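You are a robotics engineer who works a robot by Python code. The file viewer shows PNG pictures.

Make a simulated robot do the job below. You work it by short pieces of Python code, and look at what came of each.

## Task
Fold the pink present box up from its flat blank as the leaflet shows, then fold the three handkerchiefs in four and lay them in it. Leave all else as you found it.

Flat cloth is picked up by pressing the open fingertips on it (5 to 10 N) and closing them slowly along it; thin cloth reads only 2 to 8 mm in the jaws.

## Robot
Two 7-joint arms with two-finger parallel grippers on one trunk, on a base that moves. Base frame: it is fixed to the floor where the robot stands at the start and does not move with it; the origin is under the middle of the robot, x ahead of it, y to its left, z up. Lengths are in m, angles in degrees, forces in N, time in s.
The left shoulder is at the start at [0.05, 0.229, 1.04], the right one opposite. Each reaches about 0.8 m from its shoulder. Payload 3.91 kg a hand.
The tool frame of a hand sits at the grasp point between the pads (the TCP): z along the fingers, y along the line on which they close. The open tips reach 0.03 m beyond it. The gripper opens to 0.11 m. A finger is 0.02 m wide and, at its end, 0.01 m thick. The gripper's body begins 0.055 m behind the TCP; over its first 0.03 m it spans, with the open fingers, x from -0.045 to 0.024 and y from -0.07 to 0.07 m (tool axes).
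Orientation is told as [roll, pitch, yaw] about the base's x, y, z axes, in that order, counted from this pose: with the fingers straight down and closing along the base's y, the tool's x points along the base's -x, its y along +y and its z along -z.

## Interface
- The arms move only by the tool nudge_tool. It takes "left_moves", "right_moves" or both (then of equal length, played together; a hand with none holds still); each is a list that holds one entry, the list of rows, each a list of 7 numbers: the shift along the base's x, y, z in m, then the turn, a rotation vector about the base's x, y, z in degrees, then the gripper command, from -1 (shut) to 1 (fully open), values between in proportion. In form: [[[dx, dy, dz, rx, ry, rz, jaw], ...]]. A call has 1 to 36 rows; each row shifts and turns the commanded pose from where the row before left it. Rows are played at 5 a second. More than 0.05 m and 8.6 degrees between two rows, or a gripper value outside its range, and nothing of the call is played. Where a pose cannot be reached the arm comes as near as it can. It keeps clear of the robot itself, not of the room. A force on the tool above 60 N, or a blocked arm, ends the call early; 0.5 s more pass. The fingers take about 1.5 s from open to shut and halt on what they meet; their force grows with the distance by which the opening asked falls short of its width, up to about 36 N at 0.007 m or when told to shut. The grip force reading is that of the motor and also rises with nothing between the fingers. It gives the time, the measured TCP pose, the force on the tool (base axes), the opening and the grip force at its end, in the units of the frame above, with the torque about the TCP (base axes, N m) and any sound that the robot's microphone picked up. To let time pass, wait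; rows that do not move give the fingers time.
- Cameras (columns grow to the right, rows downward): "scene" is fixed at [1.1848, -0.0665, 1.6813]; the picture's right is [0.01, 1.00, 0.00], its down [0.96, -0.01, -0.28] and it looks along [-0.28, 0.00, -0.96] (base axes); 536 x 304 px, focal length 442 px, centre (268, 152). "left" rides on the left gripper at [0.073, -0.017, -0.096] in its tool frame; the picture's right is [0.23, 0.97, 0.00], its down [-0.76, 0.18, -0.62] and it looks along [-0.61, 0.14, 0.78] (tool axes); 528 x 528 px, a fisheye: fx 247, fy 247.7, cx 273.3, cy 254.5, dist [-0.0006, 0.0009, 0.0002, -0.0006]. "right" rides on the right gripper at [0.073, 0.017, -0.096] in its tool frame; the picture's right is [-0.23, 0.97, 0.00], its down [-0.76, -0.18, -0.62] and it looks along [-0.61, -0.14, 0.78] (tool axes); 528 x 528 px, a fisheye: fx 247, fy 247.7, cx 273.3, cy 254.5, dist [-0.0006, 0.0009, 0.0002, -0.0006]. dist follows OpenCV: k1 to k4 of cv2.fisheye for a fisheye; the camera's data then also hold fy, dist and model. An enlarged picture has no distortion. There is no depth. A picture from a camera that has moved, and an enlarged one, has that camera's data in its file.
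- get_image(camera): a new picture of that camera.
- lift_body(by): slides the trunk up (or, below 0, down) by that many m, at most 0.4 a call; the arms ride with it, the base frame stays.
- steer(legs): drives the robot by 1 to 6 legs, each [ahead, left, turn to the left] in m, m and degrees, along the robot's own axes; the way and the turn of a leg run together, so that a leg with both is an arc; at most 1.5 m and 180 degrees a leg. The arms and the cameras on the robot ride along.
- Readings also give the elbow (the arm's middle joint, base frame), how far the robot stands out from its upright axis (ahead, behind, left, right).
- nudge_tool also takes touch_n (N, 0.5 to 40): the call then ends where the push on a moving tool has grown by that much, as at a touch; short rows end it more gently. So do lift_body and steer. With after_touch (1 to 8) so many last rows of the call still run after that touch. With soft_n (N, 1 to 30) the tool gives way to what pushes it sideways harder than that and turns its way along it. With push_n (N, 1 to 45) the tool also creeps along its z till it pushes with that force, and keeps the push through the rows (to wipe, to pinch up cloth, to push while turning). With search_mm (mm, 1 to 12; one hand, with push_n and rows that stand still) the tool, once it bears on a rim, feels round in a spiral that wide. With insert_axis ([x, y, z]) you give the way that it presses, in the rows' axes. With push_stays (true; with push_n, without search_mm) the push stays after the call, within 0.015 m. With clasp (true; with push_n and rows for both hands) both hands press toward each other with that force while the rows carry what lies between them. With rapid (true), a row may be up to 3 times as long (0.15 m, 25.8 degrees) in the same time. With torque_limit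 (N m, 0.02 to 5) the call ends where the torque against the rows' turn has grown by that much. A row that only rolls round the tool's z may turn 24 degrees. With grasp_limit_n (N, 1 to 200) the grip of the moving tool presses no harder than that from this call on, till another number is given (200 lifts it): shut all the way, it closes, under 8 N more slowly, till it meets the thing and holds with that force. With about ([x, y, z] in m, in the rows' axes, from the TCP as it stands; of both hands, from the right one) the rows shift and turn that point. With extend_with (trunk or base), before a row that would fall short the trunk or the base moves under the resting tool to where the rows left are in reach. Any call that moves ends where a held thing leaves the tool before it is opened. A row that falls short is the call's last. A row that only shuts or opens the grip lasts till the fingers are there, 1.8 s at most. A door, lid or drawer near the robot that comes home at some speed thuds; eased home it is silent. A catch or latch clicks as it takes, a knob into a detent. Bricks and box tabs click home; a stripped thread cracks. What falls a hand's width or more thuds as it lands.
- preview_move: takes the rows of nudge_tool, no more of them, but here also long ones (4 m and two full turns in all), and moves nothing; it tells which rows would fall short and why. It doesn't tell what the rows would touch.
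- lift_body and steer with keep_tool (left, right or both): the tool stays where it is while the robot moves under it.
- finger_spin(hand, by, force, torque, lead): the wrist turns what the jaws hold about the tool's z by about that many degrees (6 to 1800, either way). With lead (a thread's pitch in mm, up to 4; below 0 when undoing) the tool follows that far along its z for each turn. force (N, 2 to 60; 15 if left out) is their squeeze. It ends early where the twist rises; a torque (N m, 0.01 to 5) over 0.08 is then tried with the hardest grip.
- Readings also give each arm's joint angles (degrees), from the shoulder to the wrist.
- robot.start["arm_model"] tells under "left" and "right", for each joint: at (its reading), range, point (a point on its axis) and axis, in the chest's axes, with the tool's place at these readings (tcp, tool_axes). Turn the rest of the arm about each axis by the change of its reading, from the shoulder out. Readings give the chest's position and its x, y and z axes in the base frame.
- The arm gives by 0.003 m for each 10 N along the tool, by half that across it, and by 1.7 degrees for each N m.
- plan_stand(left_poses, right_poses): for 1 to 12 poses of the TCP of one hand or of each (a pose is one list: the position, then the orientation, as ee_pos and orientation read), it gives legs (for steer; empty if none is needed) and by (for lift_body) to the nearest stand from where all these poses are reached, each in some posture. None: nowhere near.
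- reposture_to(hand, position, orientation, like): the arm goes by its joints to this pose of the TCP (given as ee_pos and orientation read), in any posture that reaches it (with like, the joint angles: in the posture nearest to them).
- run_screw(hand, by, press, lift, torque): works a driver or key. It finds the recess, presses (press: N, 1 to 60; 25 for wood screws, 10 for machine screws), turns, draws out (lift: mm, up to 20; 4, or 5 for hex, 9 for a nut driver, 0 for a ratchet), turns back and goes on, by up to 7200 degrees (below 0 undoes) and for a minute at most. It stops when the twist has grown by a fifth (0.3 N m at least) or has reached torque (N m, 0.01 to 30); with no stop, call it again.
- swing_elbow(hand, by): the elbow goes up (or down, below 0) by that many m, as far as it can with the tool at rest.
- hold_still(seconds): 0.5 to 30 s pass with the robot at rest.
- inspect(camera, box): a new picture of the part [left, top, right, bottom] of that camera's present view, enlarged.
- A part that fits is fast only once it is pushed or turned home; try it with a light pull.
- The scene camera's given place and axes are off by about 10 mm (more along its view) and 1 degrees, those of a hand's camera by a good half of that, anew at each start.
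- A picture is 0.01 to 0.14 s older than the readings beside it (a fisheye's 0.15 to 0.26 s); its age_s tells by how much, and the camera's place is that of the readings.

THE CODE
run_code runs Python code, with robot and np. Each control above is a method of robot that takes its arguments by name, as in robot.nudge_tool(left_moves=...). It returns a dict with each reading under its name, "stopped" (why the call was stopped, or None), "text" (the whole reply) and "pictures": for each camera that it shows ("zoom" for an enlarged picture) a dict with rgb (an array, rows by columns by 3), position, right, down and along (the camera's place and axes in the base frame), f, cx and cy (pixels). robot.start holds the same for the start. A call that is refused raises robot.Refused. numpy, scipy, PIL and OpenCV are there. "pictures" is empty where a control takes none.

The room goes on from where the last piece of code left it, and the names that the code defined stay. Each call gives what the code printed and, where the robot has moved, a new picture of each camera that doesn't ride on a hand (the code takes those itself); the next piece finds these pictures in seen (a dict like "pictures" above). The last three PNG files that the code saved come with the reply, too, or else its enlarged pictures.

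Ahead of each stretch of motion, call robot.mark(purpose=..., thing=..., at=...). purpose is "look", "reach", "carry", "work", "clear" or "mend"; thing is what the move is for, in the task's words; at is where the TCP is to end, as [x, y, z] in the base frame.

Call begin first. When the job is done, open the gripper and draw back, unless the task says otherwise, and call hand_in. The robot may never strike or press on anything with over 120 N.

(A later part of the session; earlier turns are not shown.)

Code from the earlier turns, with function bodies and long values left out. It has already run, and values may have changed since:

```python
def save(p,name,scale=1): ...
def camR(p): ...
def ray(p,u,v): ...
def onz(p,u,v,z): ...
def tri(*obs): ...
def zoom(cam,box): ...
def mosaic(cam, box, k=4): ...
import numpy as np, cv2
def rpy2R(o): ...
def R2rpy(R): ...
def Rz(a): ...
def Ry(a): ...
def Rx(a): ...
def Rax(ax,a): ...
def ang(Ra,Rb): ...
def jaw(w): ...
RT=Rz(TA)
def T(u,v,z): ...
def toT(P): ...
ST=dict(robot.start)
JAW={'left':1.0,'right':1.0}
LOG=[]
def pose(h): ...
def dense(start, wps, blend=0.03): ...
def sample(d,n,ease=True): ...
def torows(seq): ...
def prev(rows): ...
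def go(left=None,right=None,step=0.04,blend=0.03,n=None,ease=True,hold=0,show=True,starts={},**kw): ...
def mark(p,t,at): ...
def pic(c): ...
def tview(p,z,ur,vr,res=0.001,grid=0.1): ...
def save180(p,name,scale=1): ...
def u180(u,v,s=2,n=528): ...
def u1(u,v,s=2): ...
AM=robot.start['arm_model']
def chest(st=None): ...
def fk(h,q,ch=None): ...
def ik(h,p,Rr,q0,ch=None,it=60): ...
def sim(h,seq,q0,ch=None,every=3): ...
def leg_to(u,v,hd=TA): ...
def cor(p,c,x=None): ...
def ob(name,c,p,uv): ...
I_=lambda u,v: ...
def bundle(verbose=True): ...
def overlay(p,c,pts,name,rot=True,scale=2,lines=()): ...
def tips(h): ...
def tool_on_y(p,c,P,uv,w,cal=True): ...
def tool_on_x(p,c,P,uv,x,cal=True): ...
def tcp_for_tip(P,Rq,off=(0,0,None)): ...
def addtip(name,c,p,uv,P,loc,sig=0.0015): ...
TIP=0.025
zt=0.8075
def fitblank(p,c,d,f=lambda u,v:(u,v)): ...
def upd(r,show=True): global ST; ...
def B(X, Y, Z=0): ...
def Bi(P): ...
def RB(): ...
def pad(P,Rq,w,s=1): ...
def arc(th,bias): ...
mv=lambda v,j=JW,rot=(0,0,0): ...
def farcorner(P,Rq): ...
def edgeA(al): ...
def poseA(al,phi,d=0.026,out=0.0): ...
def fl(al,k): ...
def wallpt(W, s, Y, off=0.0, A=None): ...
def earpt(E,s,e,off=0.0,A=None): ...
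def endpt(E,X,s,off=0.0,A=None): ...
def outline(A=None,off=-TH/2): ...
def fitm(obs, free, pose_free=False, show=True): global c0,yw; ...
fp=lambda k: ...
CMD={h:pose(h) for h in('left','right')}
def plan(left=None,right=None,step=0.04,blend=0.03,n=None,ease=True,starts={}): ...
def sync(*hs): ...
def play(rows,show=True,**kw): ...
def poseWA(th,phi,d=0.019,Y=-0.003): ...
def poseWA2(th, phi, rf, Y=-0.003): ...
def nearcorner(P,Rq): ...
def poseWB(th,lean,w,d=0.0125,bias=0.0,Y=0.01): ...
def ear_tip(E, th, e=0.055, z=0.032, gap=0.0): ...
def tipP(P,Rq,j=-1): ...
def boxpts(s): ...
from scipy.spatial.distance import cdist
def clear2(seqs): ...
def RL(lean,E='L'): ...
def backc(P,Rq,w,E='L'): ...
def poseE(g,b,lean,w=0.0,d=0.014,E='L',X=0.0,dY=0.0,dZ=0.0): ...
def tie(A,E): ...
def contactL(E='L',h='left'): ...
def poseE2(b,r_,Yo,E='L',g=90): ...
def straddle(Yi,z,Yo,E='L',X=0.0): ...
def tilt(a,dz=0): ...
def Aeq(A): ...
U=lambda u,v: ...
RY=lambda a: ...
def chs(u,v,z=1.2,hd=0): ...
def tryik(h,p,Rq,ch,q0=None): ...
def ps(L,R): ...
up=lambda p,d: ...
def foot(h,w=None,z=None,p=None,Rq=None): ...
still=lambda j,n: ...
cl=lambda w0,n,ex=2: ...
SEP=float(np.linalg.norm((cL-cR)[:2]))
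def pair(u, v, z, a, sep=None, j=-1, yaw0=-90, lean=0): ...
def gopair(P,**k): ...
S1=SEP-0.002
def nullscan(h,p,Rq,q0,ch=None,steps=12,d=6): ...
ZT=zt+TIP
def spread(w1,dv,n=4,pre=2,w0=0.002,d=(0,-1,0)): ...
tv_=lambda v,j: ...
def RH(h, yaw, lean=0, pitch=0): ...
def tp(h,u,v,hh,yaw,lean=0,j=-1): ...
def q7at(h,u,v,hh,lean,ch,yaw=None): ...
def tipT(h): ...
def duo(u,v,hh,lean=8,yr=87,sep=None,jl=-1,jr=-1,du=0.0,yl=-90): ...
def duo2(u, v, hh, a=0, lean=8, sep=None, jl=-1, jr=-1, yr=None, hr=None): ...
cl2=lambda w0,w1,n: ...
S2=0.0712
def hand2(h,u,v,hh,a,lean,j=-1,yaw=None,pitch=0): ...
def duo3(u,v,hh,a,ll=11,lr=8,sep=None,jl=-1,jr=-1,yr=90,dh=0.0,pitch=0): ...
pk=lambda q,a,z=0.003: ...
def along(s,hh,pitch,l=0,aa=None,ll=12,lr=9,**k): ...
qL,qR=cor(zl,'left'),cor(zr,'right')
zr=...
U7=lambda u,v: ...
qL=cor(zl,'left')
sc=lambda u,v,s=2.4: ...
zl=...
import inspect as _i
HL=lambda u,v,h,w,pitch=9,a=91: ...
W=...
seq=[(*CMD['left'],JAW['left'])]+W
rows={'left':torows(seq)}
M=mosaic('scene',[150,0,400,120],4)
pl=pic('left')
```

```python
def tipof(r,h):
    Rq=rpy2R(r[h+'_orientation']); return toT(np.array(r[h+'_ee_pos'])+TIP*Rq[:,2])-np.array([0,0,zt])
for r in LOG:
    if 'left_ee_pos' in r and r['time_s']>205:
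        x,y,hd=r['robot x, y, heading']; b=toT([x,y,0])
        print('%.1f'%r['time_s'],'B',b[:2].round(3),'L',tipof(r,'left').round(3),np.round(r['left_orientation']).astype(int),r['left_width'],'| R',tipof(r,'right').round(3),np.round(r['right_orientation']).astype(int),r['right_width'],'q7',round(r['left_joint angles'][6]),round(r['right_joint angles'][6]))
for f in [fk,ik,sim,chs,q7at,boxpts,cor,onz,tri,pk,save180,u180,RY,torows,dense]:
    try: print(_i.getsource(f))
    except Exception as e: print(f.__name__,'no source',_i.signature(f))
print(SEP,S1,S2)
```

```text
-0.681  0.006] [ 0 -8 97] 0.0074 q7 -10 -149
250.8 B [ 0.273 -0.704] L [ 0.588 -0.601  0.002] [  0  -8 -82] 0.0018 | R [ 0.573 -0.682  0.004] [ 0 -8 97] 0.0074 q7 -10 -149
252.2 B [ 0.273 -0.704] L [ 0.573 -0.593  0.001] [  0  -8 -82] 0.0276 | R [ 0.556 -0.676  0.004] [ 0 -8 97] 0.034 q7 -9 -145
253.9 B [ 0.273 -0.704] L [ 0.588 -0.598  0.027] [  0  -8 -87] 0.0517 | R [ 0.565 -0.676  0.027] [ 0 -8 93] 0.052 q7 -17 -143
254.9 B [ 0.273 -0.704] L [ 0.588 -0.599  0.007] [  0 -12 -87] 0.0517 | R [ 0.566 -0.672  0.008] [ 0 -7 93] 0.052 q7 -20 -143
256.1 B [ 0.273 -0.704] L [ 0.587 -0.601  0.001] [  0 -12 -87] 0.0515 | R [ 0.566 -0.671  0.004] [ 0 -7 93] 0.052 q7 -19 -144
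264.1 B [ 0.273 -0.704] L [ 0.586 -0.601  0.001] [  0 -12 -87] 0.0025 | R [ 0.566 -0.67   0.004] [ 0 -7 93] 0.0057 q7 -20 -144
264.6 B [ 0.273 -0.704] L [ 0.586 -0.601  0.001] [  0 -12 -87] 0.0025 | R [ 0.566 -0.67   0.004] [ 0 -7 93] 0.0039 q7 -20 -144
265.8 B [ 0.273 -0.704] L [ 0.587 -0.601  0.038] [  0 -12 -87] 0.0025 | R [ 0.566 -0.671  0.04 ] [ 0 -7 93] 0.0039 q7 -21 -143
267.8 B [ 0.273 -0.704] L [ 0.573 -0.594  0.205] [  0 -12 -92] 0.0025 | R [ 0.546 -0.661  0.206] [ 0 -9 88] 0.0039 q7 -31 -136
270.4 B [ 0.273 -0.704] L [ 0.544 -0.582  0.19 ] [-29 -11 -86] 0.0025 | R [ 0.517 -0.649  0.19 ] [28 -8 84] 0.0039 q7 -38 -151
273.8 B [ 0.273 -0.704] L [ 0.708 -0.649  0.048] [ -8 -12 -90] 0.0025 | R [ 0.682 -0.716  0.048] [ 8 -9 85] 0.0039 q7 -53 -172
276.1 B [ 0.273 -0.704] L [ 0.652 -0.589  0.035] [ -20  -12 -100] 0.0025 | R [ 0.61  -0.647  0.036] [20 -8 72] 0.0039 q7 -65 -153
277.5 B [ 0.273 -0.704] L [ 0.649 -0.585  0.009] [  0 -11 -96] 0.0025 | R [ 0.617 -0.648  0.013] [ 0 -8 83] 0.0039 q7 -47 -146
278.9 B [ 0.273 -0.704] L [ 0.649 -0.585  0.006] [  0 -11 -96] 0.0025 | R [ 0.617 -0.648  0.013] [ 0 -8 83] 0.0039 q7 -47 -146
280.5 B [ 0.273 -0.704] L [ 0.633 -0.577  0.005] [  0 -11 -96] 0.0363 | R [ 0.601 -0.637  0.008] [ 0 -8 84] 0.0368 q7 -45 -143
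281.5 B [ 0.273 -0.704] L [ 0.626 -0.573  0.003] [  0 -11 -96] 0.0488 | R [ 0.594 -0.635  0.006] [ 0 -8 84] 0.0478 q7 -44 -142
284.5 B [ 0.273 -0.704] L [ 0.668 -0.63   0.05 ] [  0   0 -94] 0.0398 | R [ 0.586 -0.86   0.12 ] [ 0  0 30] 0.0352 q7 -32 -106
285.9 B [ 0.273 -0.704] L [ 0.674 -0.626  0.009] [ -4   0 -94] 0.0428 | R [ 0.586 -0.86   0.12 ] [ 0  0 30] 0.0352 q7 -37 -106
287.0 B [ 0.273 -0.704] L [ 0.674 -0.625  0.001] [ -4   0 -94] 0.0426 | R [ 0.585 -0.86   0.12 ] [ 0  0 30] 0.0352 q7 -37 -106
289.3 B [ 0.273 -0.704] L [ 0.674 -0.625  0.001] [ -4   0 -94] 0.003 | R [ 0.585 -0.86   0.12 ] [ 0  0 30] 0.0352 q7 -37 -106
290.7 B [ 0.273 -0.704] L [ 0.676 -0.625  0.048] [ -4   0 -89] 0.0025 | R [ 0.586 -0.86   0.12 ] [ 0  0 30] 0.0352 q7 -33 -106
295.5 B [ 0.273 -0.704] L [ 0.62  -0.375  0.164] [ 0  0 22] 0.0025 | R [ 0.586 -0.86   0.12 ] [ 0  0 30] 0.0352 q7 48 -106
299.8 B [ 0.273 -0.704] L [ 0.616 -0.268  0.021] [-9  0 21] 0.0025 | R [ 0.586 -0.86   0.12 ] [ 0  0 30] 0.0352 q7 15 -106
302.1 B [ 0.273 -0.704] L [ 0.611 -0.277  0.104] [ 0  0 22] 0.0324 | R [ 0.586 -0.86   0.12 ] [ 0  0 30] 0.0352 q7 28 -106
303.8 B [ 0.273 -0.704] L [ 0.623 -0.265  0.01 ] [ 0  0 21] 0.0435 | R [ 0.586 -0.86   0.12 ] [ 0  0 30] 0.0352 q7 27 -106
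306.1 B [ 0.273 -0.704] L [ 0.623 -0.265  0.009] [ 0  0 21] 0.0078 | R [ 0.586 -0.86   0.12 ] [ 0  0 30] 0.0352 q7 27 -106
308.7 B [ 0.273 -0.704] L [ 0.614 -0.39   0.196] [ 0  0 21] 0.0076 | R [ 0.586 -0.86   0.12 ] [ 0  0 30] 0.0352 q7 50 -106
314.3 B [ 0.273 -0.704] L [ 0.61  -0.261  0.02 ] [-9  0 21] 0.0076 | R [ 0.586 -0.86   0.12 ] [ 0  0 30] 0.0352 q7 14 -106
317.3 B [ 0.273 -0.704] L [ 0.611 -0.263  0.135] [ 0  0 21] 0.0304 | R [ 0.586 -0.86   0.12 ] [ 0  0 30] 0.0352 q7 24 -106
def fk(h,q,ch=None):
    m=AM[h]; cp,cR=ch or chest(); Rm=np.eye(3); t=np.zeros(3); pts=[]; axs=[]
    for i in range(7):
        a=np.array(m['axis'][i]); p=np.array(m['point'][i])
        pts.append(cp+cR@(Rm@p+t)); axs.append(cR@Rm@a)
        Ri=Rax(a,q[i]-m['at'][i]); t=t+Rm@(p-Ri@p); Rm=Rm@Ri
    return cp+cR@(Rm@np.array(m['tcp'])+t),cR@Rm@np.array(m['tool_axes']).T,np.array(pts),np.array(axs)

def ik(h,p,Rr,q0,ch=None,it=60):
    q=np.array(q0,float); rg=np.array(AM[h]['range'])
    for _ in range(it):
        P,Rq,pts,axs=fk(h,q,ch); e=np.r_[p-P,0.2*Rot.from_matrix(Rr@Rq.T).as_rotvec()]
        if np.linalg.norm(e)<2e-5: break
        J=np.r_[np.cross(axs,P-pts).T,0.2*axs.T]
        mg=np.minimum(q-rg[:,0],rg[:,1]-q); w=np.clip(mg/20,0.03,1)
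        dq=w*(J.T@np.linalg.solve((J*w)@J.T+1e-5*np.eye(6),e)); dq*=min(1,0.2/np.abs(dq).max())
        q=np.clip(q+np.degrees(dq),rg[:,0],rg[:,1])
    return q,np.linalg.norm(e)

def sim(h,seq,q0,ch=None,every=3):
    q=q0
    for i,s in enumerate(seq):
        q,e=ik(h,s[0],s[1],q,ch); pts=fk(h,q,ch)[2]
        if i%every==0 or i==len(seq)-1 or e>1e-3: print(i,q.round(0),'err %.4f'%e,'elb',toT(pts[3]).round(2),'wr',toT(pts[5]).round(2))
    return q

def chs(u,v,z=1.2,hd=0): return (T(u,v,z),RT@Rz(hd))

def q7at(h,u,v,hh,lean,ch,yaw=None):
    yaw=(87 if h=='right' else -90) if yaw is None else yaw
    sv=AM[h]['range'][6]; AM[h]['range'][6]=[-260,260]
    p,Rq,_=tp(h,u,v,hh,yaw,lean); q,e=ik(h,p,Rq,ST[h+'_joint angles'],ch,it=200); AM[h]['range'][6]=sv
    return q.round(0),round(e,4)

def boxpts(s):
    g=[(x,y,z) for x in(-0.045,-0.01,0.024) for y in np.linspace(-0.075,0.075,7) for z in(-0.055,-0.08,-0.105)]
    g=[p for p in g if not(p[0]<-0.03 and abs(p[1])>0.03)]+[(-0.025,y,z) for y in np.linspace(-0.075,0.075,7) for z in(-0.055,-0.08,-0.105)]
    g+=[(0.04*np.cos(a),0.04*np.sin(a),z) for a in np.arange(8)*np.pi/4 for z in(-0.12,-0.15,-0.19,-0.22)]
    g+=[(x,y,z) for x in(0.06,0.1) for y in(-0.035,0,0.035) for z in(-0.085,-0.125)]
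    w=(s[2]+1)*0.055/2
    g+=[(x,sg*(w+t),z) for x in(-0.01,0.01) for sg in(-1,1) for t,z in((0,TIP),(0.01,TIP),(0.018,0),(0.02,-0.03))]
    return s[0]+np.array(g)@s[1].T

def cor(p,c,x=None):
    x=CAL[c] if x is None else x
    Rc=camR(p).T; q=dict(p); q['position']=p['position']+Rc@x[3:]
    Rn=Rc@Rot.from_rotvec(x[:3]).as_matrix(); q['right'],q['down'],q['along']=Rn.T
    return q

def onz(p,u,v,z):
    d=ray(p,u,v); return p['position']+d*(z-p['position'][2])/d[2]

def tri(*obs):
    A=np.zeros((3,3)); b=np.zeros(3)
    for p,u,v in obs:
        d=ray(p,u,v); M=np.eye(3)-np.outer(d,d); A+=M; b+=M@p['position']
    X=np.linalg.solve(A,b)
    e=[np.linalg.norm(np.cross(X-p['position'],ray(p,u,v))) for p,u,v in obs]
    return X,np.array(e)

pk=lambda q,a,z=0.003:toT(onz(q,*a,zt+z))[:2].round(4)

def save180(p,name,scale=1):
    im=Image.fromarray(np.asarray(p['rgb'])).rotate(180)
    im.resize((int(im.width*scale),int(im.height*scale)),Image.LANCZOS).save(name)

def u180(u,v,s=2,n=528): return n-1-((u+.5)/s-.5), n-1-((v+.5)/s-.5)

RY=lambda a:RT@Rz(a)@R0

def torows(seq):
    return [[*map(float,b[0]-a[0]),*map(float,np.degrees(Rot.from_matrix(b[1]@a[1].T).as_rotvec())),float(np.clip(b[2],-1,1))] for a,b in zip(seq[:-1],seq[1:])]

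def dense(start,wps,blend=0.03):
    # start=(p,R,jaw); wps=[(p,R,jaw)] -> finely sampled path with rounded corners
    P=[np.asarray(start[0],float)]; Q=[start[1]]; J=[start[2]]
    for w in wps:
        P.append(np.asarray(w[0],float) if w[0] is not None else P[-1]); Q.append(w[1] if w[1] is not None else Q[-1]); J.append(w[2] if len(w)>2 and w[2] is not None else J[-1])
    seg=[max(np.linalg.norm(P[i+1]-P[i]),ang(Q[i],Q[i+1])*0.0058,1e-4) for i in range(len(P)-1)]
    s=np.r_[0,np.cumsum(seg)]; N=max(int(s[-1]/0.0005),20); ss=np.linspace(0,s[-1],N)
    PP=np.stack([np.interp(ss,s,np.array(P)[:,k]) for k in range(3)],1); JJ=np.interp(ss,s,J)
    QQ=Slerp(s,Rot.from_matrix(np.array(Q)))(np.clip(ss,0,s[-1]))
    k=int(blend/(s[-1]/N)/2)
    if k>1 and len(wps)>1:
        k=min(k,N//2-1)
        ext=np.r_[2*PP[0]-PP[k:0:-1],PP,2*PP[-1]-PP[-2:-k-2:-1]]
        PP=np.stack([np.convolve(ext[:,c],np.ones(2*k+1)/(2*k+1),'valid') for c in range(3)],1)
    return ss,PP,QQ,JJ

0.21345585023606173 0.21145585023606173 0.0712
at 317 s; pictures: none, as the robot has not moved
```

```python
for r in LOG:
    if 'left_ee_pos' in r and 205<r['time_s']<251:
        x,y,hd=r['robot x, y, heading']; b=toT([x,y,0])
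        print('%.1f'%r['time_s'],'B',b[:2].round(3),'L',tipof(r,'left').round(3),np.round(r['left_orientation']).astype(int),r['left_width'],'| R',tipof(r,'right').round(3),np.round(r['right_orientation']).astype(int),r['right_width'],'q7',round(r['left_joint angles'][6]),round(r['right_joint angles'][6]))
print(AM['left']['range'],AM['right']['range'])
```

```text
205.7 B [ 0.273 -0.704] L [ 0.864 -0.6    0.001] [  0   0 -70] 0.0366 | R [ 0.857 -0.814  0.002] [  0   0 -70] 0.0357 q7 -55 -54
209.1 B [ 0.273 -0.704] L [ 0.864 -0.601  0.001] [  0   0 -70] 0.0018 | R [ 0.858 -0.814  0.002] [  0   0 -70] 0.0021 q7 -54 -54
211.7 B [ 0.273 -0.704] L [ 0.799 -0.6    0.123] [  0   0 -70] 0.0018 | R [ 0.799 -0.813  0.122] [  0   0 -70] 0.0021 q7 -36 -36
218.6 B [ 0.273 -0.704] L [ 0.57 -0.76  0.23] [ 0  0 20] 0.0018 | R [ 0.781 -0.76   0.23 ] [ 0  0 20] 0.0018 q7 98 -120
222.6 B [ 0.273 -0.704] L [ 0.569 -0.596  0.07 ] [ 0  0 21] 0.0018 | R [ 0.781 -0.597  0.071] [ 0  0 21] 0.0018 q7 101 -121
225.3 B [ 0.273 -0.704] L [ 0.576 -0.727  0.018] [ 0  0 21] 0.0018 | R [ 0.787 -0.714  0.019] [ 0  0 21] 0.0018 q7 107 -120
225.9 B [ 0.273 -0.704] L [ 0.576 -0.72   0.004] [ 0  0 21] 0.0018 | R [ 0.789 -0.708  0.006] [ 0  0 21] 0.0018 q7 107 -121
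227.6 B [ 0.273 -0.704] L [ 0.576 -0.732  0.003] [ 0  0 21] 0.0198 | R [ 0.79  -0.72   0.003] [ 0  0 20] 0.0223 q7 107 -122
228.6 B [ 0.273 -0.704] L [ 0.576 -0.723  0.004] [ 0  0 21] 0.0198 | R [ 0.795 -0.711  0.004] [ 0  0 20] 0.0223 q7 107 -123
229.5 B [ 0.273 -0.704] L [ 0.576 -0.723  0.001] [ 0  0 21] 0.0198 | R [ 0.794 -0.71   0.004] [ 0  0 20] 0.0223 q7 107 -123
230.5 B [ 0.273 -0.704] L [ 0.576 -0.73   0.   ] [ 0  0 21] 0.0315 | R [ 0.794 -0.718  0.003] [ 0  0 20] 0.037 q7 108 -122
234.2 B [ 0.273 -0.704] L [ 0.602 -0.652  0.023] [  0  -6 -70] 0.0405 | R [ 0.602 -0.743  0.023] [  0  -6 107] 0.04 q7 8 -169
235.1 B [ 0.273 -0.704] L [ 0.602 -0.654  0.008] [  0  -8 -70] 0.0405 | R [ 0.602 -0.738  0.008] [  0  -7 107] 0.04 q7 9 -169
236.2 B [ 0.273 -0.704] L [ 0.602 -0.655  0.001] [  0  -8 -70] 0.0405 | R [ 0.602 -0.737  0.004] [  0  -7 107] 0.04 q7 9 -169
244.4 B [ 0.273 -0.704] L [ 0.601 -0.656  0.001] [  0  -8 -70] 0.0062 | R [ 0.602 -0.736  0.004] [  0  -7 108] 0.0076 q7 9 -170
245.0 B [ 0.273 -0.704] L [ 0.601 -0.656  0.001] [  0  -8 -70] 0.0062 | R [ 0.602 -0.736  0.004] [  0  -7 108] 0.0076 q7 9 -170
246.6 B [ 0.273 -0.704] L [ 0.593 -0.655  0.067] [  0  -8 -70] 0.0018 | R [ 0.594 -0.737  0.066] [  1  -8 105] 0.0074 q7 8 -167
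248.7 B [ 0.273 -0.704] L [ 0.584 -0.6    0.012] [  0  -8 -83] 0.0018 | R [ 0.565 -0.679  0.014] [ 0 -8 97] 0.0074 q7 -10 -147
249.5 B [ 0.273 -0.704] L [ 0.587 -0.601  0.003] [  0  -8 -82] 0.0018 | R [ 0.573 -0.681  0.006] [ 0 -8 97] 0.0074 q7 -10 -149
250.8 B [ 0.273 -0.704] L [ 0.588 -0.601  0.002] [  0  -8 -82] 0.0018 | R [ 0.573 -0.682  0.004] [ 0 -8 97] 0.0074 q7 -10 -149
[[-66.0, 170.0], [-23.0, 147.0], [-147.0, 147.0], [2.0, 144.0], [-164.0, 164.0], [-115.0, 115.0], [-172.0, 172.0]] [[-66.0, 170.0], [-23.0, 147.0], [-147.0, 147.0], [2.0, 144.0], [-164.0, 164.0], [-115.0, 115.0], [-172.0, 172.0]]
at 317 s; pictures: none, as the robot has not moved
```

```python
B0=np.array([0.273,-0.704]); B1=np.array([0.285,-0.88]); SH=RT@np.r_[B0-B1,0]
def emu(P): return [((l[0]+SH,l[1],l[2]),(r[0]+SH,r[1],r[2])) for l,r in P]
def wide(u,v,hh,a,sep=0.212,j=-1,jr=None):
    return pair(u,v,ZT+hh,a,sep,j)
def prevP(P):
    sl=[(*CMD['left'],JAW['left'])]+[p[0] for p in P]; sr=[(*CMD['right'],JAW['right'])]+[p[1] for p in P]
    r=robot.preview_move(left_moves=[torows(sl)],right_moves=[torows(sr)]); print(r['text'][:1500]); return r
for a2 in (90,70,55):
    e=Rz(a2)@np.array([1,0,0]); c=np.array([0.70,-0.76,0])
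    P=[wide(0.72,-0.85,0.12,0,0.3),wide(0.72,-0.86,0.06,a2-90,0.25)]
    P+=[duo3(*(c)[:2],0.10,a2-25,sep=0.2,yr=90+50)]
    P+=[duo3(*(c+s*e)[:2],h,a2,pitch=p) for s,h,p in((0,0.03,0),(0,0.004,0),(0.04,0.19,-28),(-0.025,0.146,-28),(-0.08,0.10,-22),(-0.14,0.048,-8),(-0.05,0.035,-20),(-0.02,0.01,0))]
    print('---',a2); prevP(emu(P))
```

```text
--- 90
every row is in reach
--- 70
every row is in reach
--- 55
every row is in reach
at 317 s; pictures: scene
```

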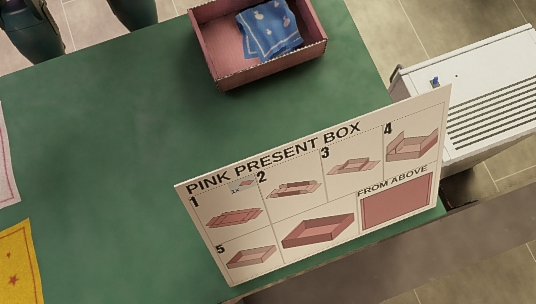

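```python
def segd(a0,a1,b0,b1):
    t=np.linspace(0,1,25)[:,None]; return cdist(a0+(a1-a0)*t,b0+(b1-b0)*t).min()
def simP(P,ch,q0=None,every=1,quiet=False):
    ql,qr=q0 or (ST['left_joint angles'],ST['right_joint angles'])
    for i,(l,r) in enumerate(P):
        ql,el=ik('left',l[0],l[1],ql,ch,150); qr,er=ik('right',r[0],r[1],qr,ch,150)
        pl_=fk('left',ql,ch)[2]; pr_=fk('right',qr,ch)[2]
        L=[pl_[3],pl_[5],l[0]-0.1*l[1][:,2]]; R=[pr_[3],pr_[5],r[0]-0.1*r[1][:,2]]
        d=[segd(L[a],L[a+1],R[b],R[b+1]) for a in(0,1) for b in(0,1)]
        if not quiet and (i%every==0 or i==len(P)-1 or max(el,er)>1e-3): print(i,ql.round().astype(int),qr.round().astype(int),'err %.3f %.3f'%(el,er),'ff,fh,hf,hh',np.round(d,3),'hands %.3f'%cdist(boxpts(l),boxpts(r)).min())
    return ql,qr
print(chest()[0],toT(chest()[0]))
cz=toT(chest()[0]); ch1=chs(cz[0]+0.012,-0.88,1.195)
for a2 in (90,70):
    e=Rz(a2)@np.array([1,0,0]); c=np.array([0.70,-0.76,0])
    P=[wide(0.65,-0.8,0.12,45,0.4),wide(0.746,-1.002,0.12,0),wide(0.746,-1.002,0.003,0),wide(0.72,-0.88,0.23,a2-90),wide(0.57,-0.86,0.07,a2-90),wide(0.72,-0.88,0.003,a2-90)]
    P+=[duo3(*(c)[:2],0.10,a2-25,sep=0.2,yr=90+50)]
    P+=[duo3(*(c+s*e)[:2],h,a2,pitch=p) for s,h,p in((0,0.03,0),(0,0.004,0),(0.04,0.19,-28),(-0.025,0.146,-28),(-0.08,0.10,-22),(-0.14,0.048,-8),(-0.05,0.035,-20),(-0.02,0.01,0))]
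    print('---',a2); simP(P,ch1)
```

```text
[ 0.4985 -0.5647  1.1963] [ 0.2716 -0.7026  1.1963]
--- 90
0 [ 82  72 -99 144  74 -85  37] [ 82  20 -87  81 -98  89 -74] err 0.061 0.000 ff,fh,hf,hh [0.385 0.385 0.385 0.385] hands 0.255
1 [ 85  10 -94  83  86 -85 -17] [ 79  50 -85 102 -98  88 -38] err 0.000 0.000 ff,fh,hf,hh [0.212 0.212 0.212 0.212] hands 0.067
2 [  75    7 -100   75   78  -74  -19] [  68   46  -91   94 -107   75  -40] err 0.000 0.000 ff,fh,hf,hh [0.212 0.212 0.212 0.212] hands 0.067
3 [ 97  33 -88 103  97 -94 -19] [ 89  32 -79 103 -88 101 -19] err 0.000 0.000 ff,fh,hf,hh [0.212 0.212 0.212 0.212] hands 0.067
4 [  79   42 -103  134   70  -81    4] [  70   34  -94  130 -112   89    7] err 0.000 0.000 ff,fh,hf,hh [0.212 0.212 0.212 0.212] hands 0.067
5 [  76   30 -102   96   75  -72  -20] [  69   30  -94   96 -110   78  -22] err 0.000 0.000 ff,fh,hf,hh [0.212 0.212 0.212 0.212] hands 0.067
6 [ 77  56 -95 138  64 -80  60] [ 77  -7 -81  49 -99  91  30] err 0.000 0.000 ff,fh,hf,hh [0.264 0.268 0.26  0.241] hands 0.110
7 [ 68  39 -96 119  55 -80  84] [  70  -14  -86   48 -104   87   62] err 0.000 0.000 ff,fh,hf,hh [0.122 0.14  0.122 0.112] hands 0.009
8 [ 66  39 -98 117  51 -78  84] [  67  -15  -87   44 -105   84   60] err 0.000 0.000 ff,fh,hf,hh [0.12  0.14  0.12  0.112] hands 0.009
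9 [  92   29  -95  121   79 -114   87] [ 74  -2 -69  71 -94  82  66] err 0.000 0.000 ff,fh,hf,hh [0.128 0.141 0.128 0.112] hands 0.009
10 [  85   16  -96  112   74 -114   92] [ 68  10 -69  81 -95  80  63] err 0.000 0.000 ff,fh,hf,hh [0.125 0.14  0.125 0.112] hands 0.009
11 [  75   10  -92  104   64 -112   91] [ 66  16 -72  84 -97  81  61] err 0.000 0.000 ff,fh,hf,hh [0.123 0.14  0.123 0.112] hands 0.009
12 [  61    8  -85  100   50 -103   87] [  66   18  -79   82 -102   86   61] err 0.000 0.000 ff,fh,hf,hh [0.122 0.141 0.122 0.112] hands 0.009
13 [  62   16  -90  105   50 -109   85] [  62    9  -77   74 -102   76   58] err 0.000 0.000 ff,fh,hf,hh [0.122 0.141 0.122 0.112] hands 0.009
14 [ 51  35 -80 116  45 -89  78] [  67  -10  -86   51 -106   86   62] err 0.000 0.000 ff,fh,hf,hh [0.122 0.141 0.122 0.112] hands 0.009
--- 70
0 [ 82  72 -99 144  74 -85  37] [ 82  20 -87  81 -98  89 -74] err 0.061 0.000 ff,fh,hf,hh [0.385 0.385 0.385 0.385] hands 0.255
1 [ 85  10 -94  83  86 -85 -17] [ 79  50 -85 102 -98  88 -38] err 0.000 0.000 ff,fh,hf,hh [0.212 0.212 0.212 0.212] hands 0.067
2 [  75    7 -100   75   78  -74  -19] [  68   46  -91   94 -107   75  -40] err 0.000 0.000 ff,fh,hf,hh [0.212 0.212 0.212 0.212] hands 0.067
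3 [ 97  29 -89  94  96 -94 -45] [ 88  33 -77 111 -87 102   8] err 0.000 0.000 ff,fh,hf,hh [0.212 0.212 0.212 0.212] hands 0.067
4 [  81   40 -103  126   74  -80  -21] [  68   32  -95  135 -115   92   34] err 0.000 0.000 ff,fh,hf,hh [0.212 0.212 0.212 0.212] hands 0.067
5 [  76   26 -102   86   78  -72  -46] [  68   32  -95  103 -112   79    4] err 0.000 0.000 ff,fh,hf,hh [0.212 0.212 0.212 0.212] hands 0.067
6 [ 79  63 -95 134  70 -73  28] [  75    3  -80   67 -100   90   57] err 0.000 0.000 ff,fh,hf,hh [0.271 0.268 0.266 0.241] hands 0.110
7 [ 70  44 -97 120  57 -74  61] [  68   -9  -84   56 -105   86   84] err 0.000 0.000 ff,fh,hf,hh [0.14  0.141 0.139 0.112] hands 0.009
8 [ 67  43 -99 117  53 -71  61] [  66  -10  -86   52 -106   83   82] err 0.000 0.000 ff,fh,hf,hh [0.14  0.141 0.138 0.112] hands 0.009
9 [  91   35  -94  127   69 -110   66] [  74    4  -70   81 -102   77   90] err 0.000 0.000 ff,fh,hf,hh [0.142 0.141 0.14  0.112] hands 0.009
10 [  86   22  -98  123   66 -110   77] [  67   16  -72   95 -105   74   91] err 0.000 0.000 ff,fh,hf,hh [0.142 0.141 0.14  0.112] hands 0.009
11 [  77   15  -97  119   61 -107   81] [  64   23  -75  100 -106   76   90] err 0.000 0.000 ff,fh,hf,hh [0.142 0.141 0.14  0.112] hands 0.009
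12 [ 66  14 -94 115  52 -97  80] [  63   25  -81   99 -106   83   91] err 0.000 0.000 ff,fh,hf,hh [0.142 0.141 0.14  0.112] hands 0.009
13 [  69   22 -100  116   49 -100   75] [  60   16  -79   88 -110   71   87] err 0.000 0.000 ff,fh,hf,hh [0.142 0.141 0.14  0.112] hands 0.009
14 [ 64  41 -95 118  52 -76  63] [  66   -5  -85   61 -107   85   85] err 0.000 0.000 ff,fh,hf,hh [0.141 0.141 0.139 0.112] hands 0.009
at 317 s; pictures: none, as the robot has not moved
```

```python
pr=pic('right'); save180(pr,'r.png',1.8)
print(ST['text'])
```

```text
time_s: 317.3
left_ee_pos: [0.6644, -0.0345, 0.9677]
left_orientation: [-0.2, 0.1, 21.1]
left_wrist_force: [-0.2, 0.0, 0.0]
left_moment: [0.01, -0.01, 0.01]
left_width: 0.0304
left_grip_force: 0.0
left_joint angles: [89.7, 92.2, -97.2, 115.2, 87.0, -83.3, 24.0]
left_elbow: [0.366, -0.0381, 1.1938]
right_ee_pos: [0.8476, -0.6033, 0.952]
right_orientation: [0.2, 0.0, 30.1]
right_wrist_force: [-0.3, 0.2, 0.1]
right_moment: [-0.02, -0.04, 0.0]
right_width: 0.0352
right_grip_force: 0.1
right_joint angles: [80.2, 49.8, -92.0, 133.2, -101.0, 87.3, -106.2]
right_elbow: [0.901, -0.899, 1.1591]
left joints allow a turn about the tool's z of: [190.0, -140.0]
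trunk travel left (down, up): [-0.417, 0.086]
robot x, y, heading: [0.5003, -0.5659, 20.3]
stands out: [0.38, 0.3, 0.6, 0.51]
chest position: [0.4985, -0.5647, 1.1963]
chest axes: [[0.9383, 0.3458, -0.0001], [-0.3458, 0.9383, 0.0], [0.0001, 0.0, 1.0]]
stops so far: 1, the hardest at 60 N
at 317 s; pictures: r.png
```

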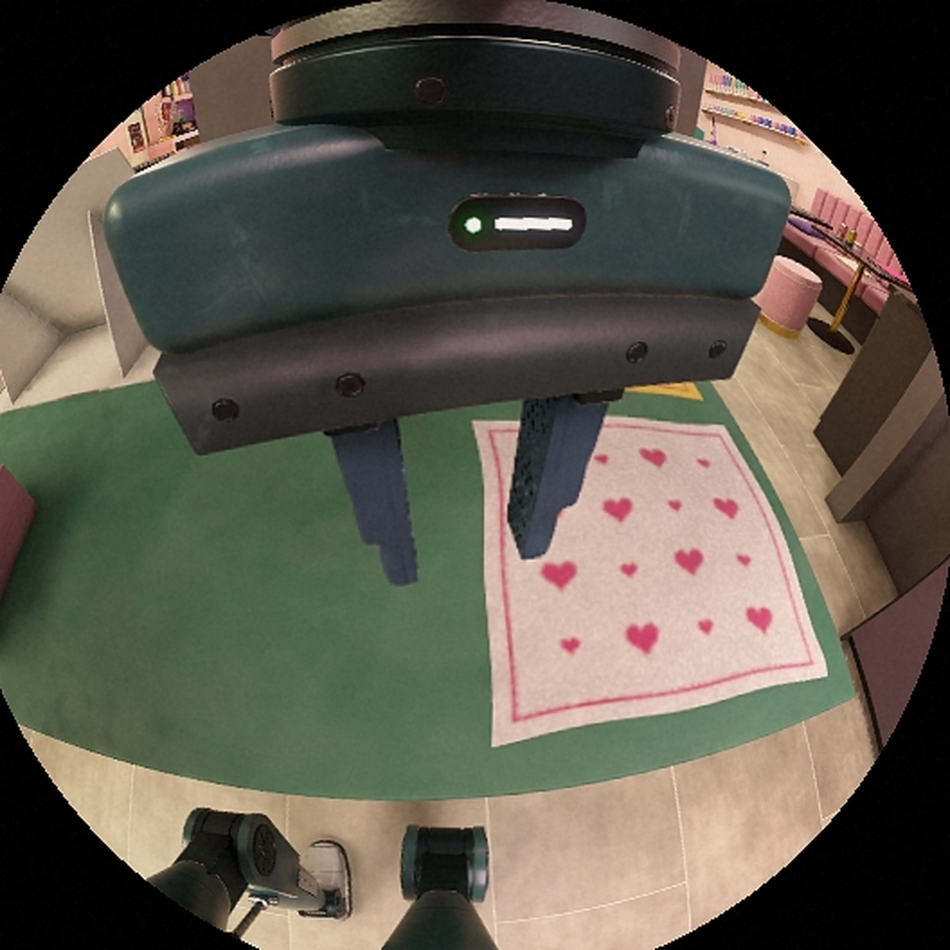

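```python
q=cor(pr,'right'); U18=lambda u,v:u180(u,v,1.8)
print('cam',toT(q['position']))
for a in [(843,637),(880,760),(948,565),(815,433),(825,500),(835,522),(862,520),(893,590),(900,290),(940,330)]:
    d=toT(ray(q,*U18(*a))); print(a,'dir',d.round(2),'floor',toT(onz(q,*U18(*a),0)).round(2))
z=zoom('right',[0,90,130,260]); save180(z,'z1.png',1.5)
z=zoom('right',[0,220,130,390]); save180(z,'z2.png',1.5)
```

```text
cam [ 0.5064 -0.8518  1.0592]
(843, 637) dir [ 0.1  -0.76 -0.64] floor [ 0.67 -2.11  0.  ]
(880, 760) dir [-0.16 -0.76 -0.63] floor [ 0.23 -2.12  0.  ]
(948, 565) dir [ 0.11 -0.9  -0.42] floor [ 0.78 -3.11  0.  ]
(815, 433) dir [ 0.47 -0.75 -0.46] floor [ 1.57 -2.57  0.  ]
(825, 500) dir [ 0.36 -0.76 -0.54] floor [ 1.21 -2.35  0.  ]
(835, 522) dir [ 0.31 -0.77 -0.55] floor [ 1.1  -2.34  0.  ]
(862, 520) dir [ 0.28 -0.81 -0.51] floor [ 1.09 -2.53  0.  ]
(893, 590) dir [ 0.13 -0.84 -0.53] floor [ 0.77 -2.52  0.  ]
(900, 290) dir [ 0.52 -0.84 -0.13] floor [ 4.7  -7.66  0.  ]
(940, 330) dir [ 0.43 -0.89 -0.14] floor [ 3.66 -7.46  0.  ]
at 317 s; pictures: z1.png, z2.png
```

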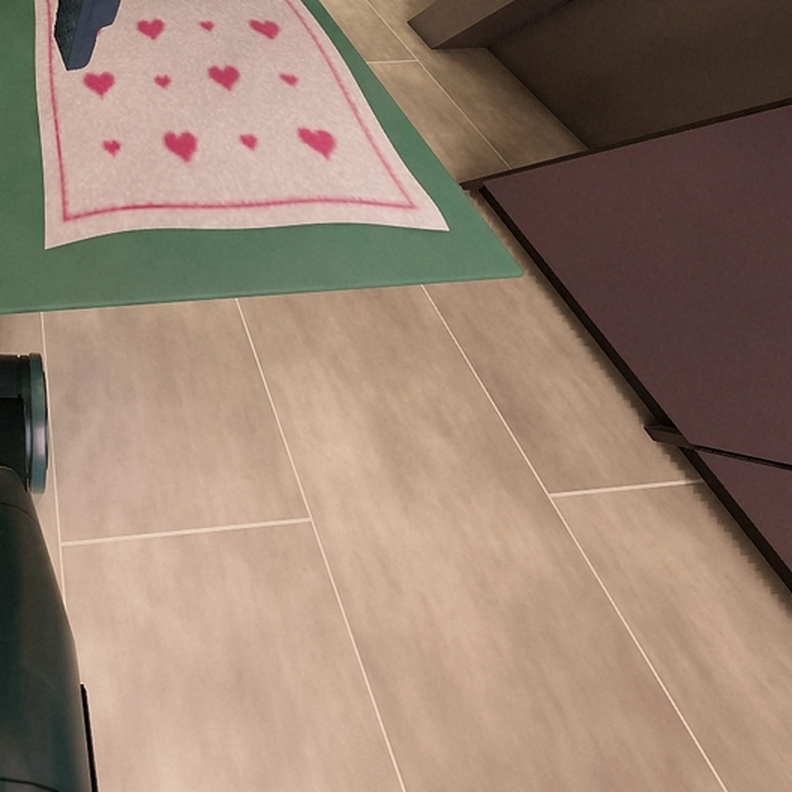

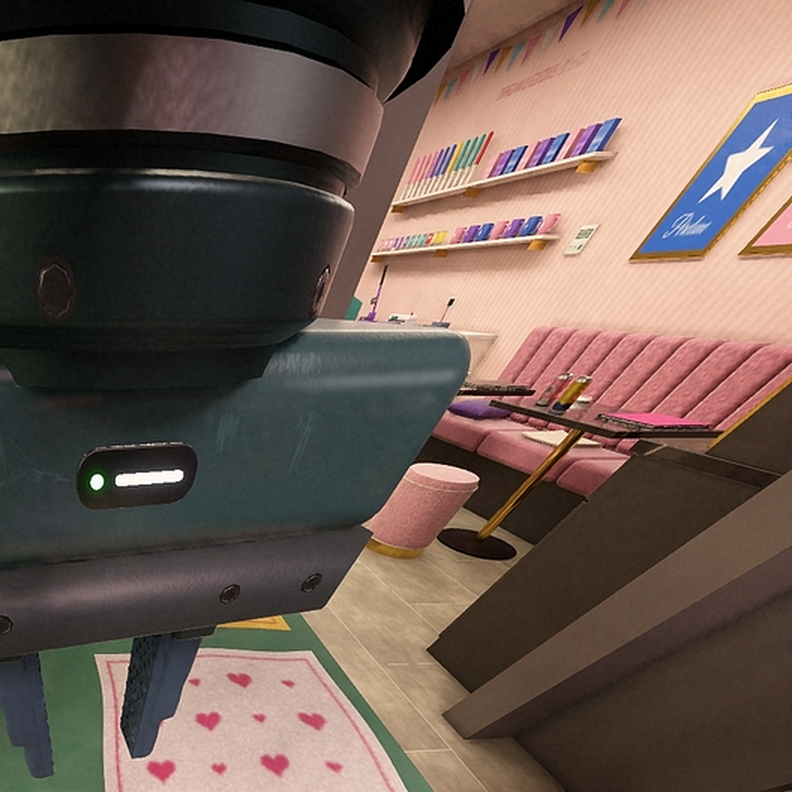

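```python
for n,a in dict(FL=(473,421),FR=(723,425),NL=(492,746),NR=(827,676)).items(): print(n,pk(q,U18(*a),0.002))
leg=leg_to(0.285,-0.88); print(leg)
mark('reach','white handkerchief',T(0.746,-0.897,ZT+0.03))
upd(robot.steer(legs=[leg])); sync()
x,y,hd=ST['robot x, y, heading']; print(toT([x,y,0]),hd)
j=jaw(0.036)
L=[(T(0.665,-0.66,ZT+0.12),RY(-40),j),(T(0.738,-0.865,ZT+0.07),RY(-84),j),(T(0.743,-0.896,ZT+0.03),RY(-90),j)]
R=[(T(0.68,-1.085,ZT+0.11),RY(-45),j),(T(0.735,-1.108,ZT+0.07),RY(-84),j),(T(0.741,-1.108,ZT+0.03),RY(-90),j)]
rows,seqs=plan(L,R,step=0.045); print(len(rows['left']),clear2(seqs).min(),prev(rows))
```

```text
FL [ 0.7732 -0.8828]
FR [ 0.7661 -1.1226]
NL [ 0.5279 -0.8732]
NR [ 0.5217 -1.1151]
[0.012105051238973088, -0.17567674542102737, 0.0]
t 319.7 stopped: None
  left T [ 0.6246 -0.4376  0.9678] ori [-0.1, 0.1, 20.9] F [ 0.2 -0.1  0. ] M [0.01 0.03 0.01] w 0.0304 g 0.0 q [ 90  92 -97 115  87 -83  24]
  right T [ 0.597  -1.0345  0.9516] ori [0.2, 0.0, 29.9] F [-0.5  0.2 -0.2] M [-0.03 -0.06  0.  ] w 0.0352 g 0.0 q [  80   50  -92  133 -101   87 -106]
[ 0.2839 -0.8751  0.    ] 20.4
15 0.0672160695072243 every row is in reach
at 320 s; pictures: scene
```

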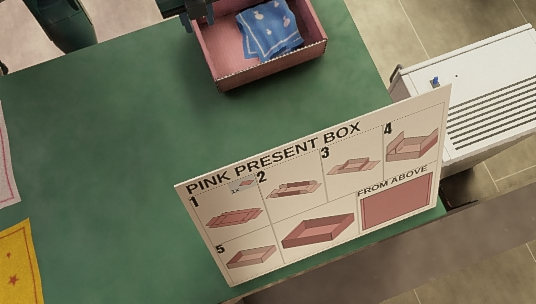

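```python
L[-1]=(T(0.743,-0.899,ZT+0.028),RY(-90),j); R[-1]=(T(0.739,-1.106,ZT+0.028),RY(-90),j)
rows,seqs=plan(L,R,step=0.045)
mark('reach','white handkerchief',L[-1][0])
play(rows)
def both(n1='l.png',n2='r.png',box=(150,130,400,380),z=zt+0.003,scale=1.6):
    global zl,zr,qL,qR
    zl=zoom('left',box); zr=zoom('right',box); qL=cor(zl,'left'); qR=cor(zr,'right')
    overlay(zl,'left',[],n1,scale=scale,lines=foot('left',z=z)); overlay(zr,'right',[],n2,scale=scale,lines=foot('right',z=z))
both(); print(zl['rgb'].shape)
```

```text
t 324.0 stopped: None
  left T [ 0.7435 -0.8983  0.8611] ori [-0.2, 0.1, -69.8] F [-0.1 -0.1  0. ] M [ 0.01 -0.01  0.01] w 0.0363 g 0.1 q [  78    7 -101   77   81  -76  -18]
  right T [ 0.7388 -1.1057  0.8608] ori [-0.3, 0.0, -69.6] F [-0.1  0.1 -0.1] M [-0.   -0.01  0.01] w 0.0352 g 0.1 q [  70   48  -90   97 -105   78  -39]
  cmd-meas mm {'left': [-0.5, -0.7, -0.6], 'right': [0.2, -0.3, -0.3]}
(528, 528, 3)
at 324 s; pictures: scene, l.png, r.png
```

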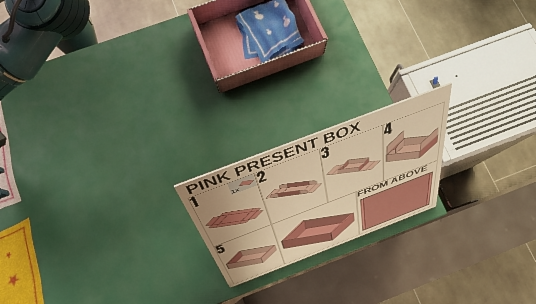

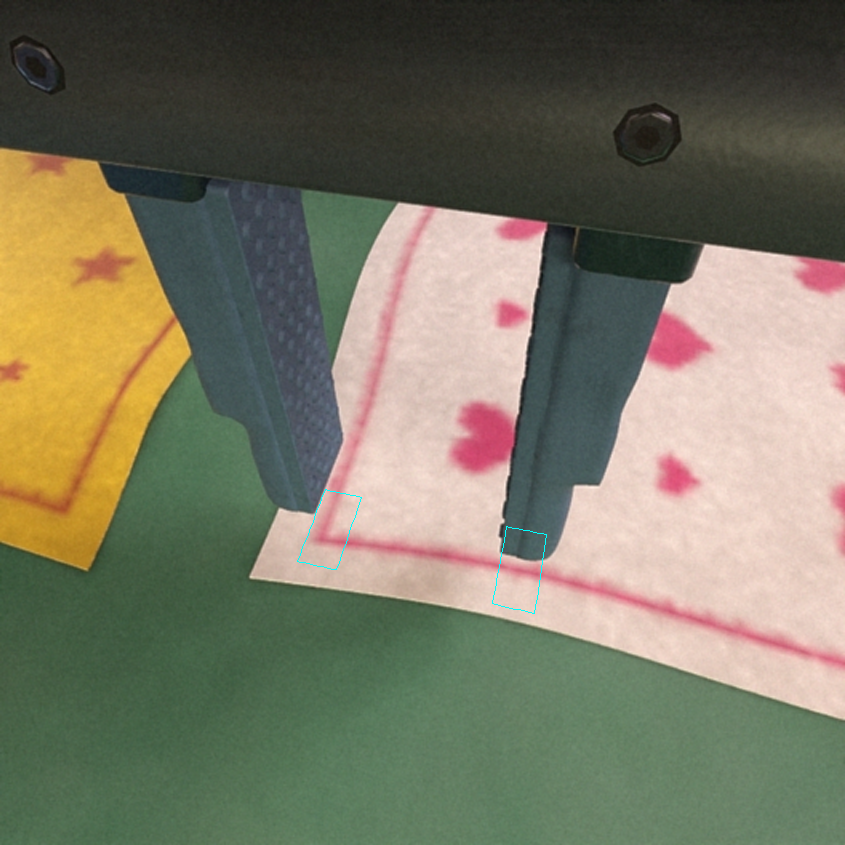

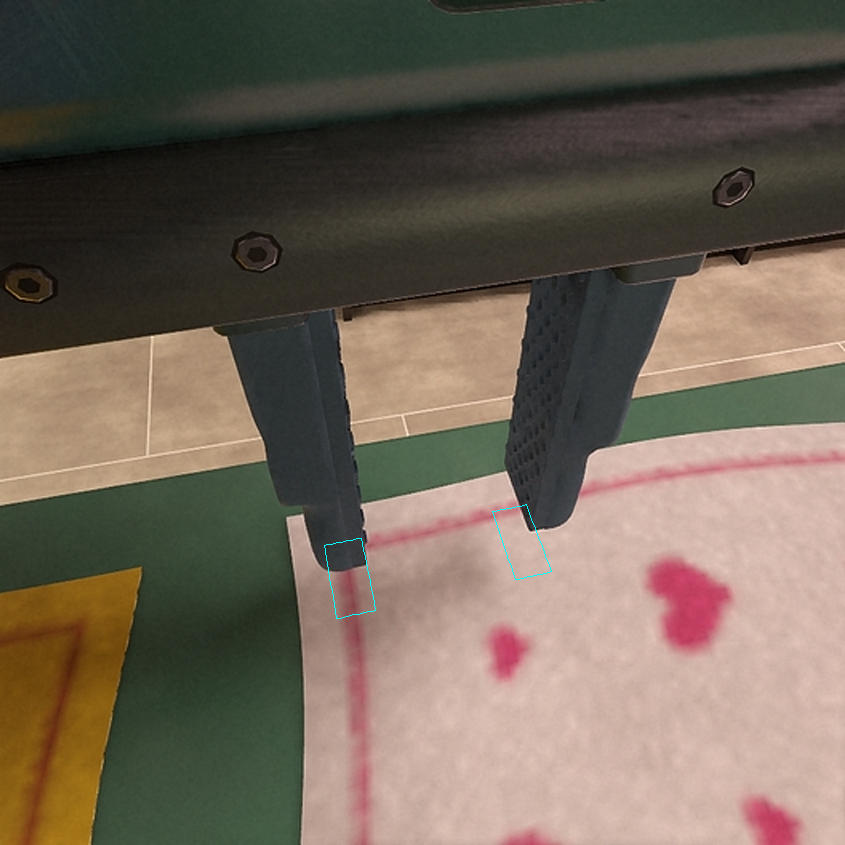

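```python
print('FL',pk(qL,U(250,577)),'edge',pk(qL,U(500,620)),pk(qL,U(335,375)),pk(qL,U(397,205)),'yellow NL',pk(qL,U(89,570)))
print('FR',pk(qR,U(287,517)),'edge',pk(qR,U(500,469)),pk(qR,U(303,700)),'yellow NR',pk(qR,U(141,567)))
print(tipT('left'),tipT('right'))
```

```text
FL [ 0.7802 -0.882 ] edge [ 0.7229 -0.8848] [ 0.7802 -0.9451] [ 0.7835 -1.0266] yellow NL [ 0.8171 -0.8753]
FR [ 0.7741 -1.1259] edge [ 0.715  -1.1282] [ 0.7756 -1.0786] yellow NR [ 0.811  -1.1196]
[ 0.7435 -0.8982  0.0286] [ 0.7387 -1.1057  0.0283]
at 324 s; pictures: none, as the robot has not moved
```

```python
L=[(T(0.7455,-0.902,ZT+0.006),RY(-90),j)]; R=[(T(0.740,-1.108,ZT+0.007),RY(-90),j)]
mark('reach','white handkerchief',L[-1][0])
go(L,R,n=3,show=False)
mark('work','white handkerchief',T(0.7455,-0.902,ZT))
play({'left':still(j,4),'right':still(j,4)},push_n=7)
r=play({'left':cl2(0.036,0.016,4),'right':cl2(0.036,0.016,4)},push_n=7,grasp_limit_n=30)
both()
```

```text
t 326.2 stopped: None
  left T [ 0.7452 -0.9015  0.8324] ori [0.3, 0.0, -69.8] F [-0.5  1.8  8.6] M [ 0.03 -0.04  0.03] w 0.0363 g 0.1 q [  75    6 -102   73   79  -73  -19]
  right T [ 0.7401 -1.1076  0.8349] ori [0.3, 0.0, -69.7] F [-1.5 -0.8  7.8] M [-0.03 -0.14 -0.01] w 0.0352 g 0.1 q [  68   46  -90   95 -107   74  -40]
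  cmd-meas mm {'left': [0.0, 0.0, 0.0], 'right': [0.0, 0.0, 0.0]}
t 328.9 stopped: None
  left T [ 0.7455 -0.902   0.8324] ori [-0.1, -0.2, -70.0] F [-0.7 -0.6  5.5] M [ 0.03 -0.01  0.01] w 0.0018 g 35.8 q [  75    6 -102   73   79  -73  -20]
  right T [ 0.7398 -1.1075  0.8348] ori [0.2, 0.1, -69.5] F [-0.6  0.7  7.6] M [ 0.04 -0.    0.01] w 0.0018 g 35.8 q [  67   47  -90   95 -107   75  -40]
  cmd-meas mm {'left': [0.0, 0.0, 0.0], 'right': [0.0, 0.0, 0.0]}
at 329 s; pictures: scene, l.png, r.png
```

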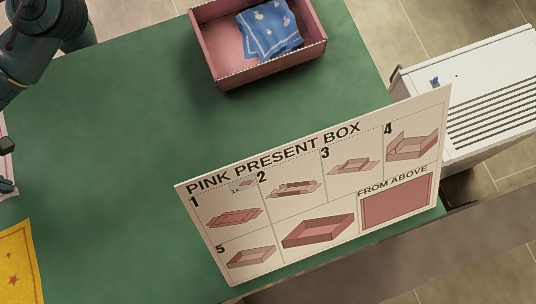

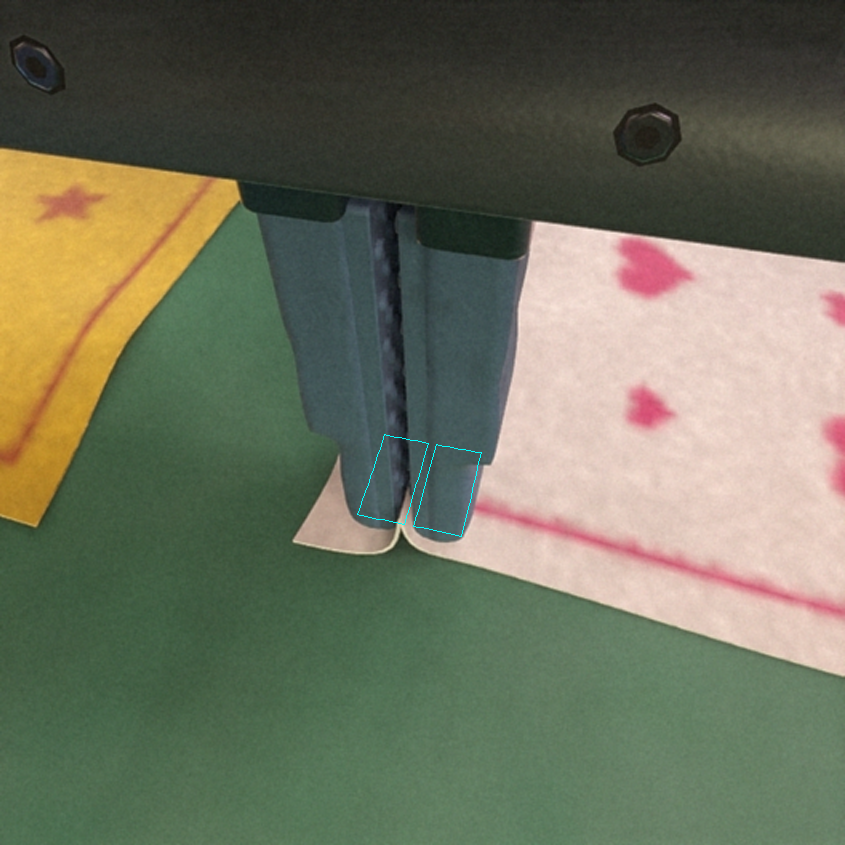

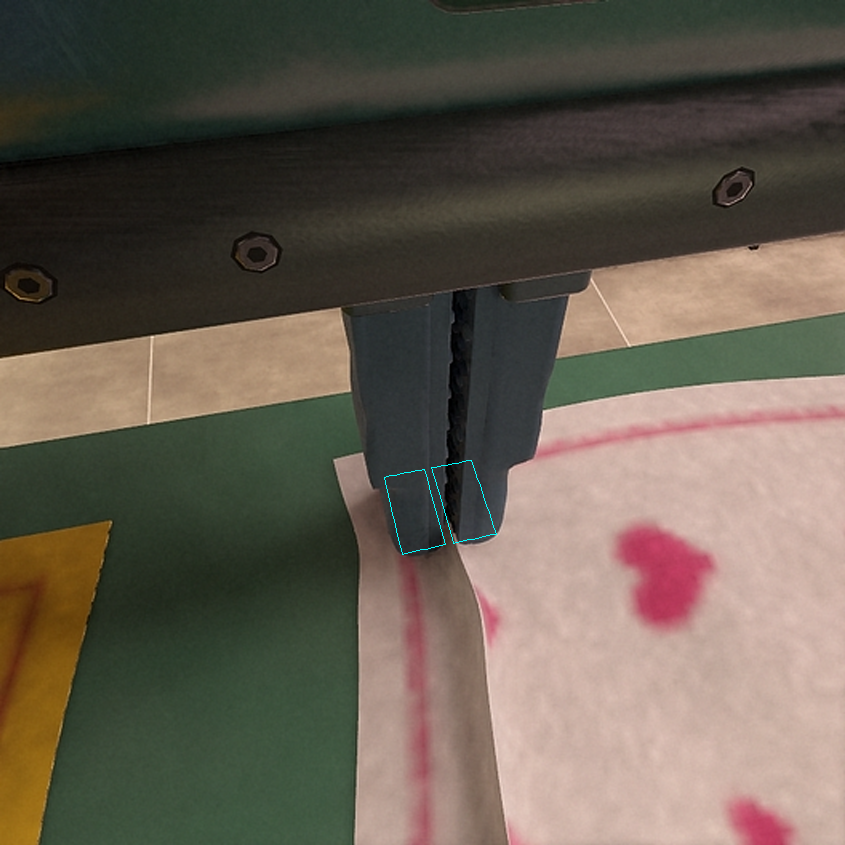

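```python
A1=-22; SEPW=0.205
def wide(u,v,hh,a,sep=None,j=-1,dh=0.002,dl=0,dr=0):
    sep=SEPW if sep is None else sep
    l,r=pair(u,v,ZT+hh,a,sep,j); e=RT@Rz(a)@np.array([1,0,0])
    return (l[0]+dl*e,l[1],l[2]),(r[0]+np.array([0,0,dh])+dr*e,r[1],r[2])
P=[wide(0.738,-1.005,0.03,-1),wide(0.715,-1.003,0.10,-1),wide(0.69,-0.995,0.18,-3),wide(0.69,-0.96,0.235,-9),wide(0.722,-0.873,0.235,A1)]
rows,seqs=gopair(P,step=0.025,blend=0.05); print(len(rows['left']),prev(rows),clear2(seqs).min())
mark('carry','white handkerchief',P[-1][0][0])
play(rows); sync()
M=mosaic('scene',[0,40,200,260],4); save(M,'m.png')
pl=pic('left'); pr=pic('right'); save180(pl,'l.png',1.6); save180(pr,'r.png',1.6)
```

```text
17 every row is in reach 0.060254412457569524
t 332.8 stopped: None
  left T [ 0.7606 -0.7767  1.0647] ori [-0.1, 0.1, -91.3] F [-0.1 -0.4 -0.1] M [0.04 0.   0.04] w 0.0018 g 36.0 q [ 95  29 -86  93  95 -96 -47]
  right T [ 0.6838 -0.9686  1.0658] ori [-0.4, -0.1, -91.9] F [-0.3  0.3 -0.1] M [-0.03 -0.05  0.03] w 0.0018 g 35.8 q [ 90  32 -79 110 -86 100  10]
  cmd-meas mm {'left': [-0.2, -1.3, 2.8], 'right': [-0.2, 0.6, 3.7]}
at 333 s; pictures: scene, m.png, l.png, r.png
```

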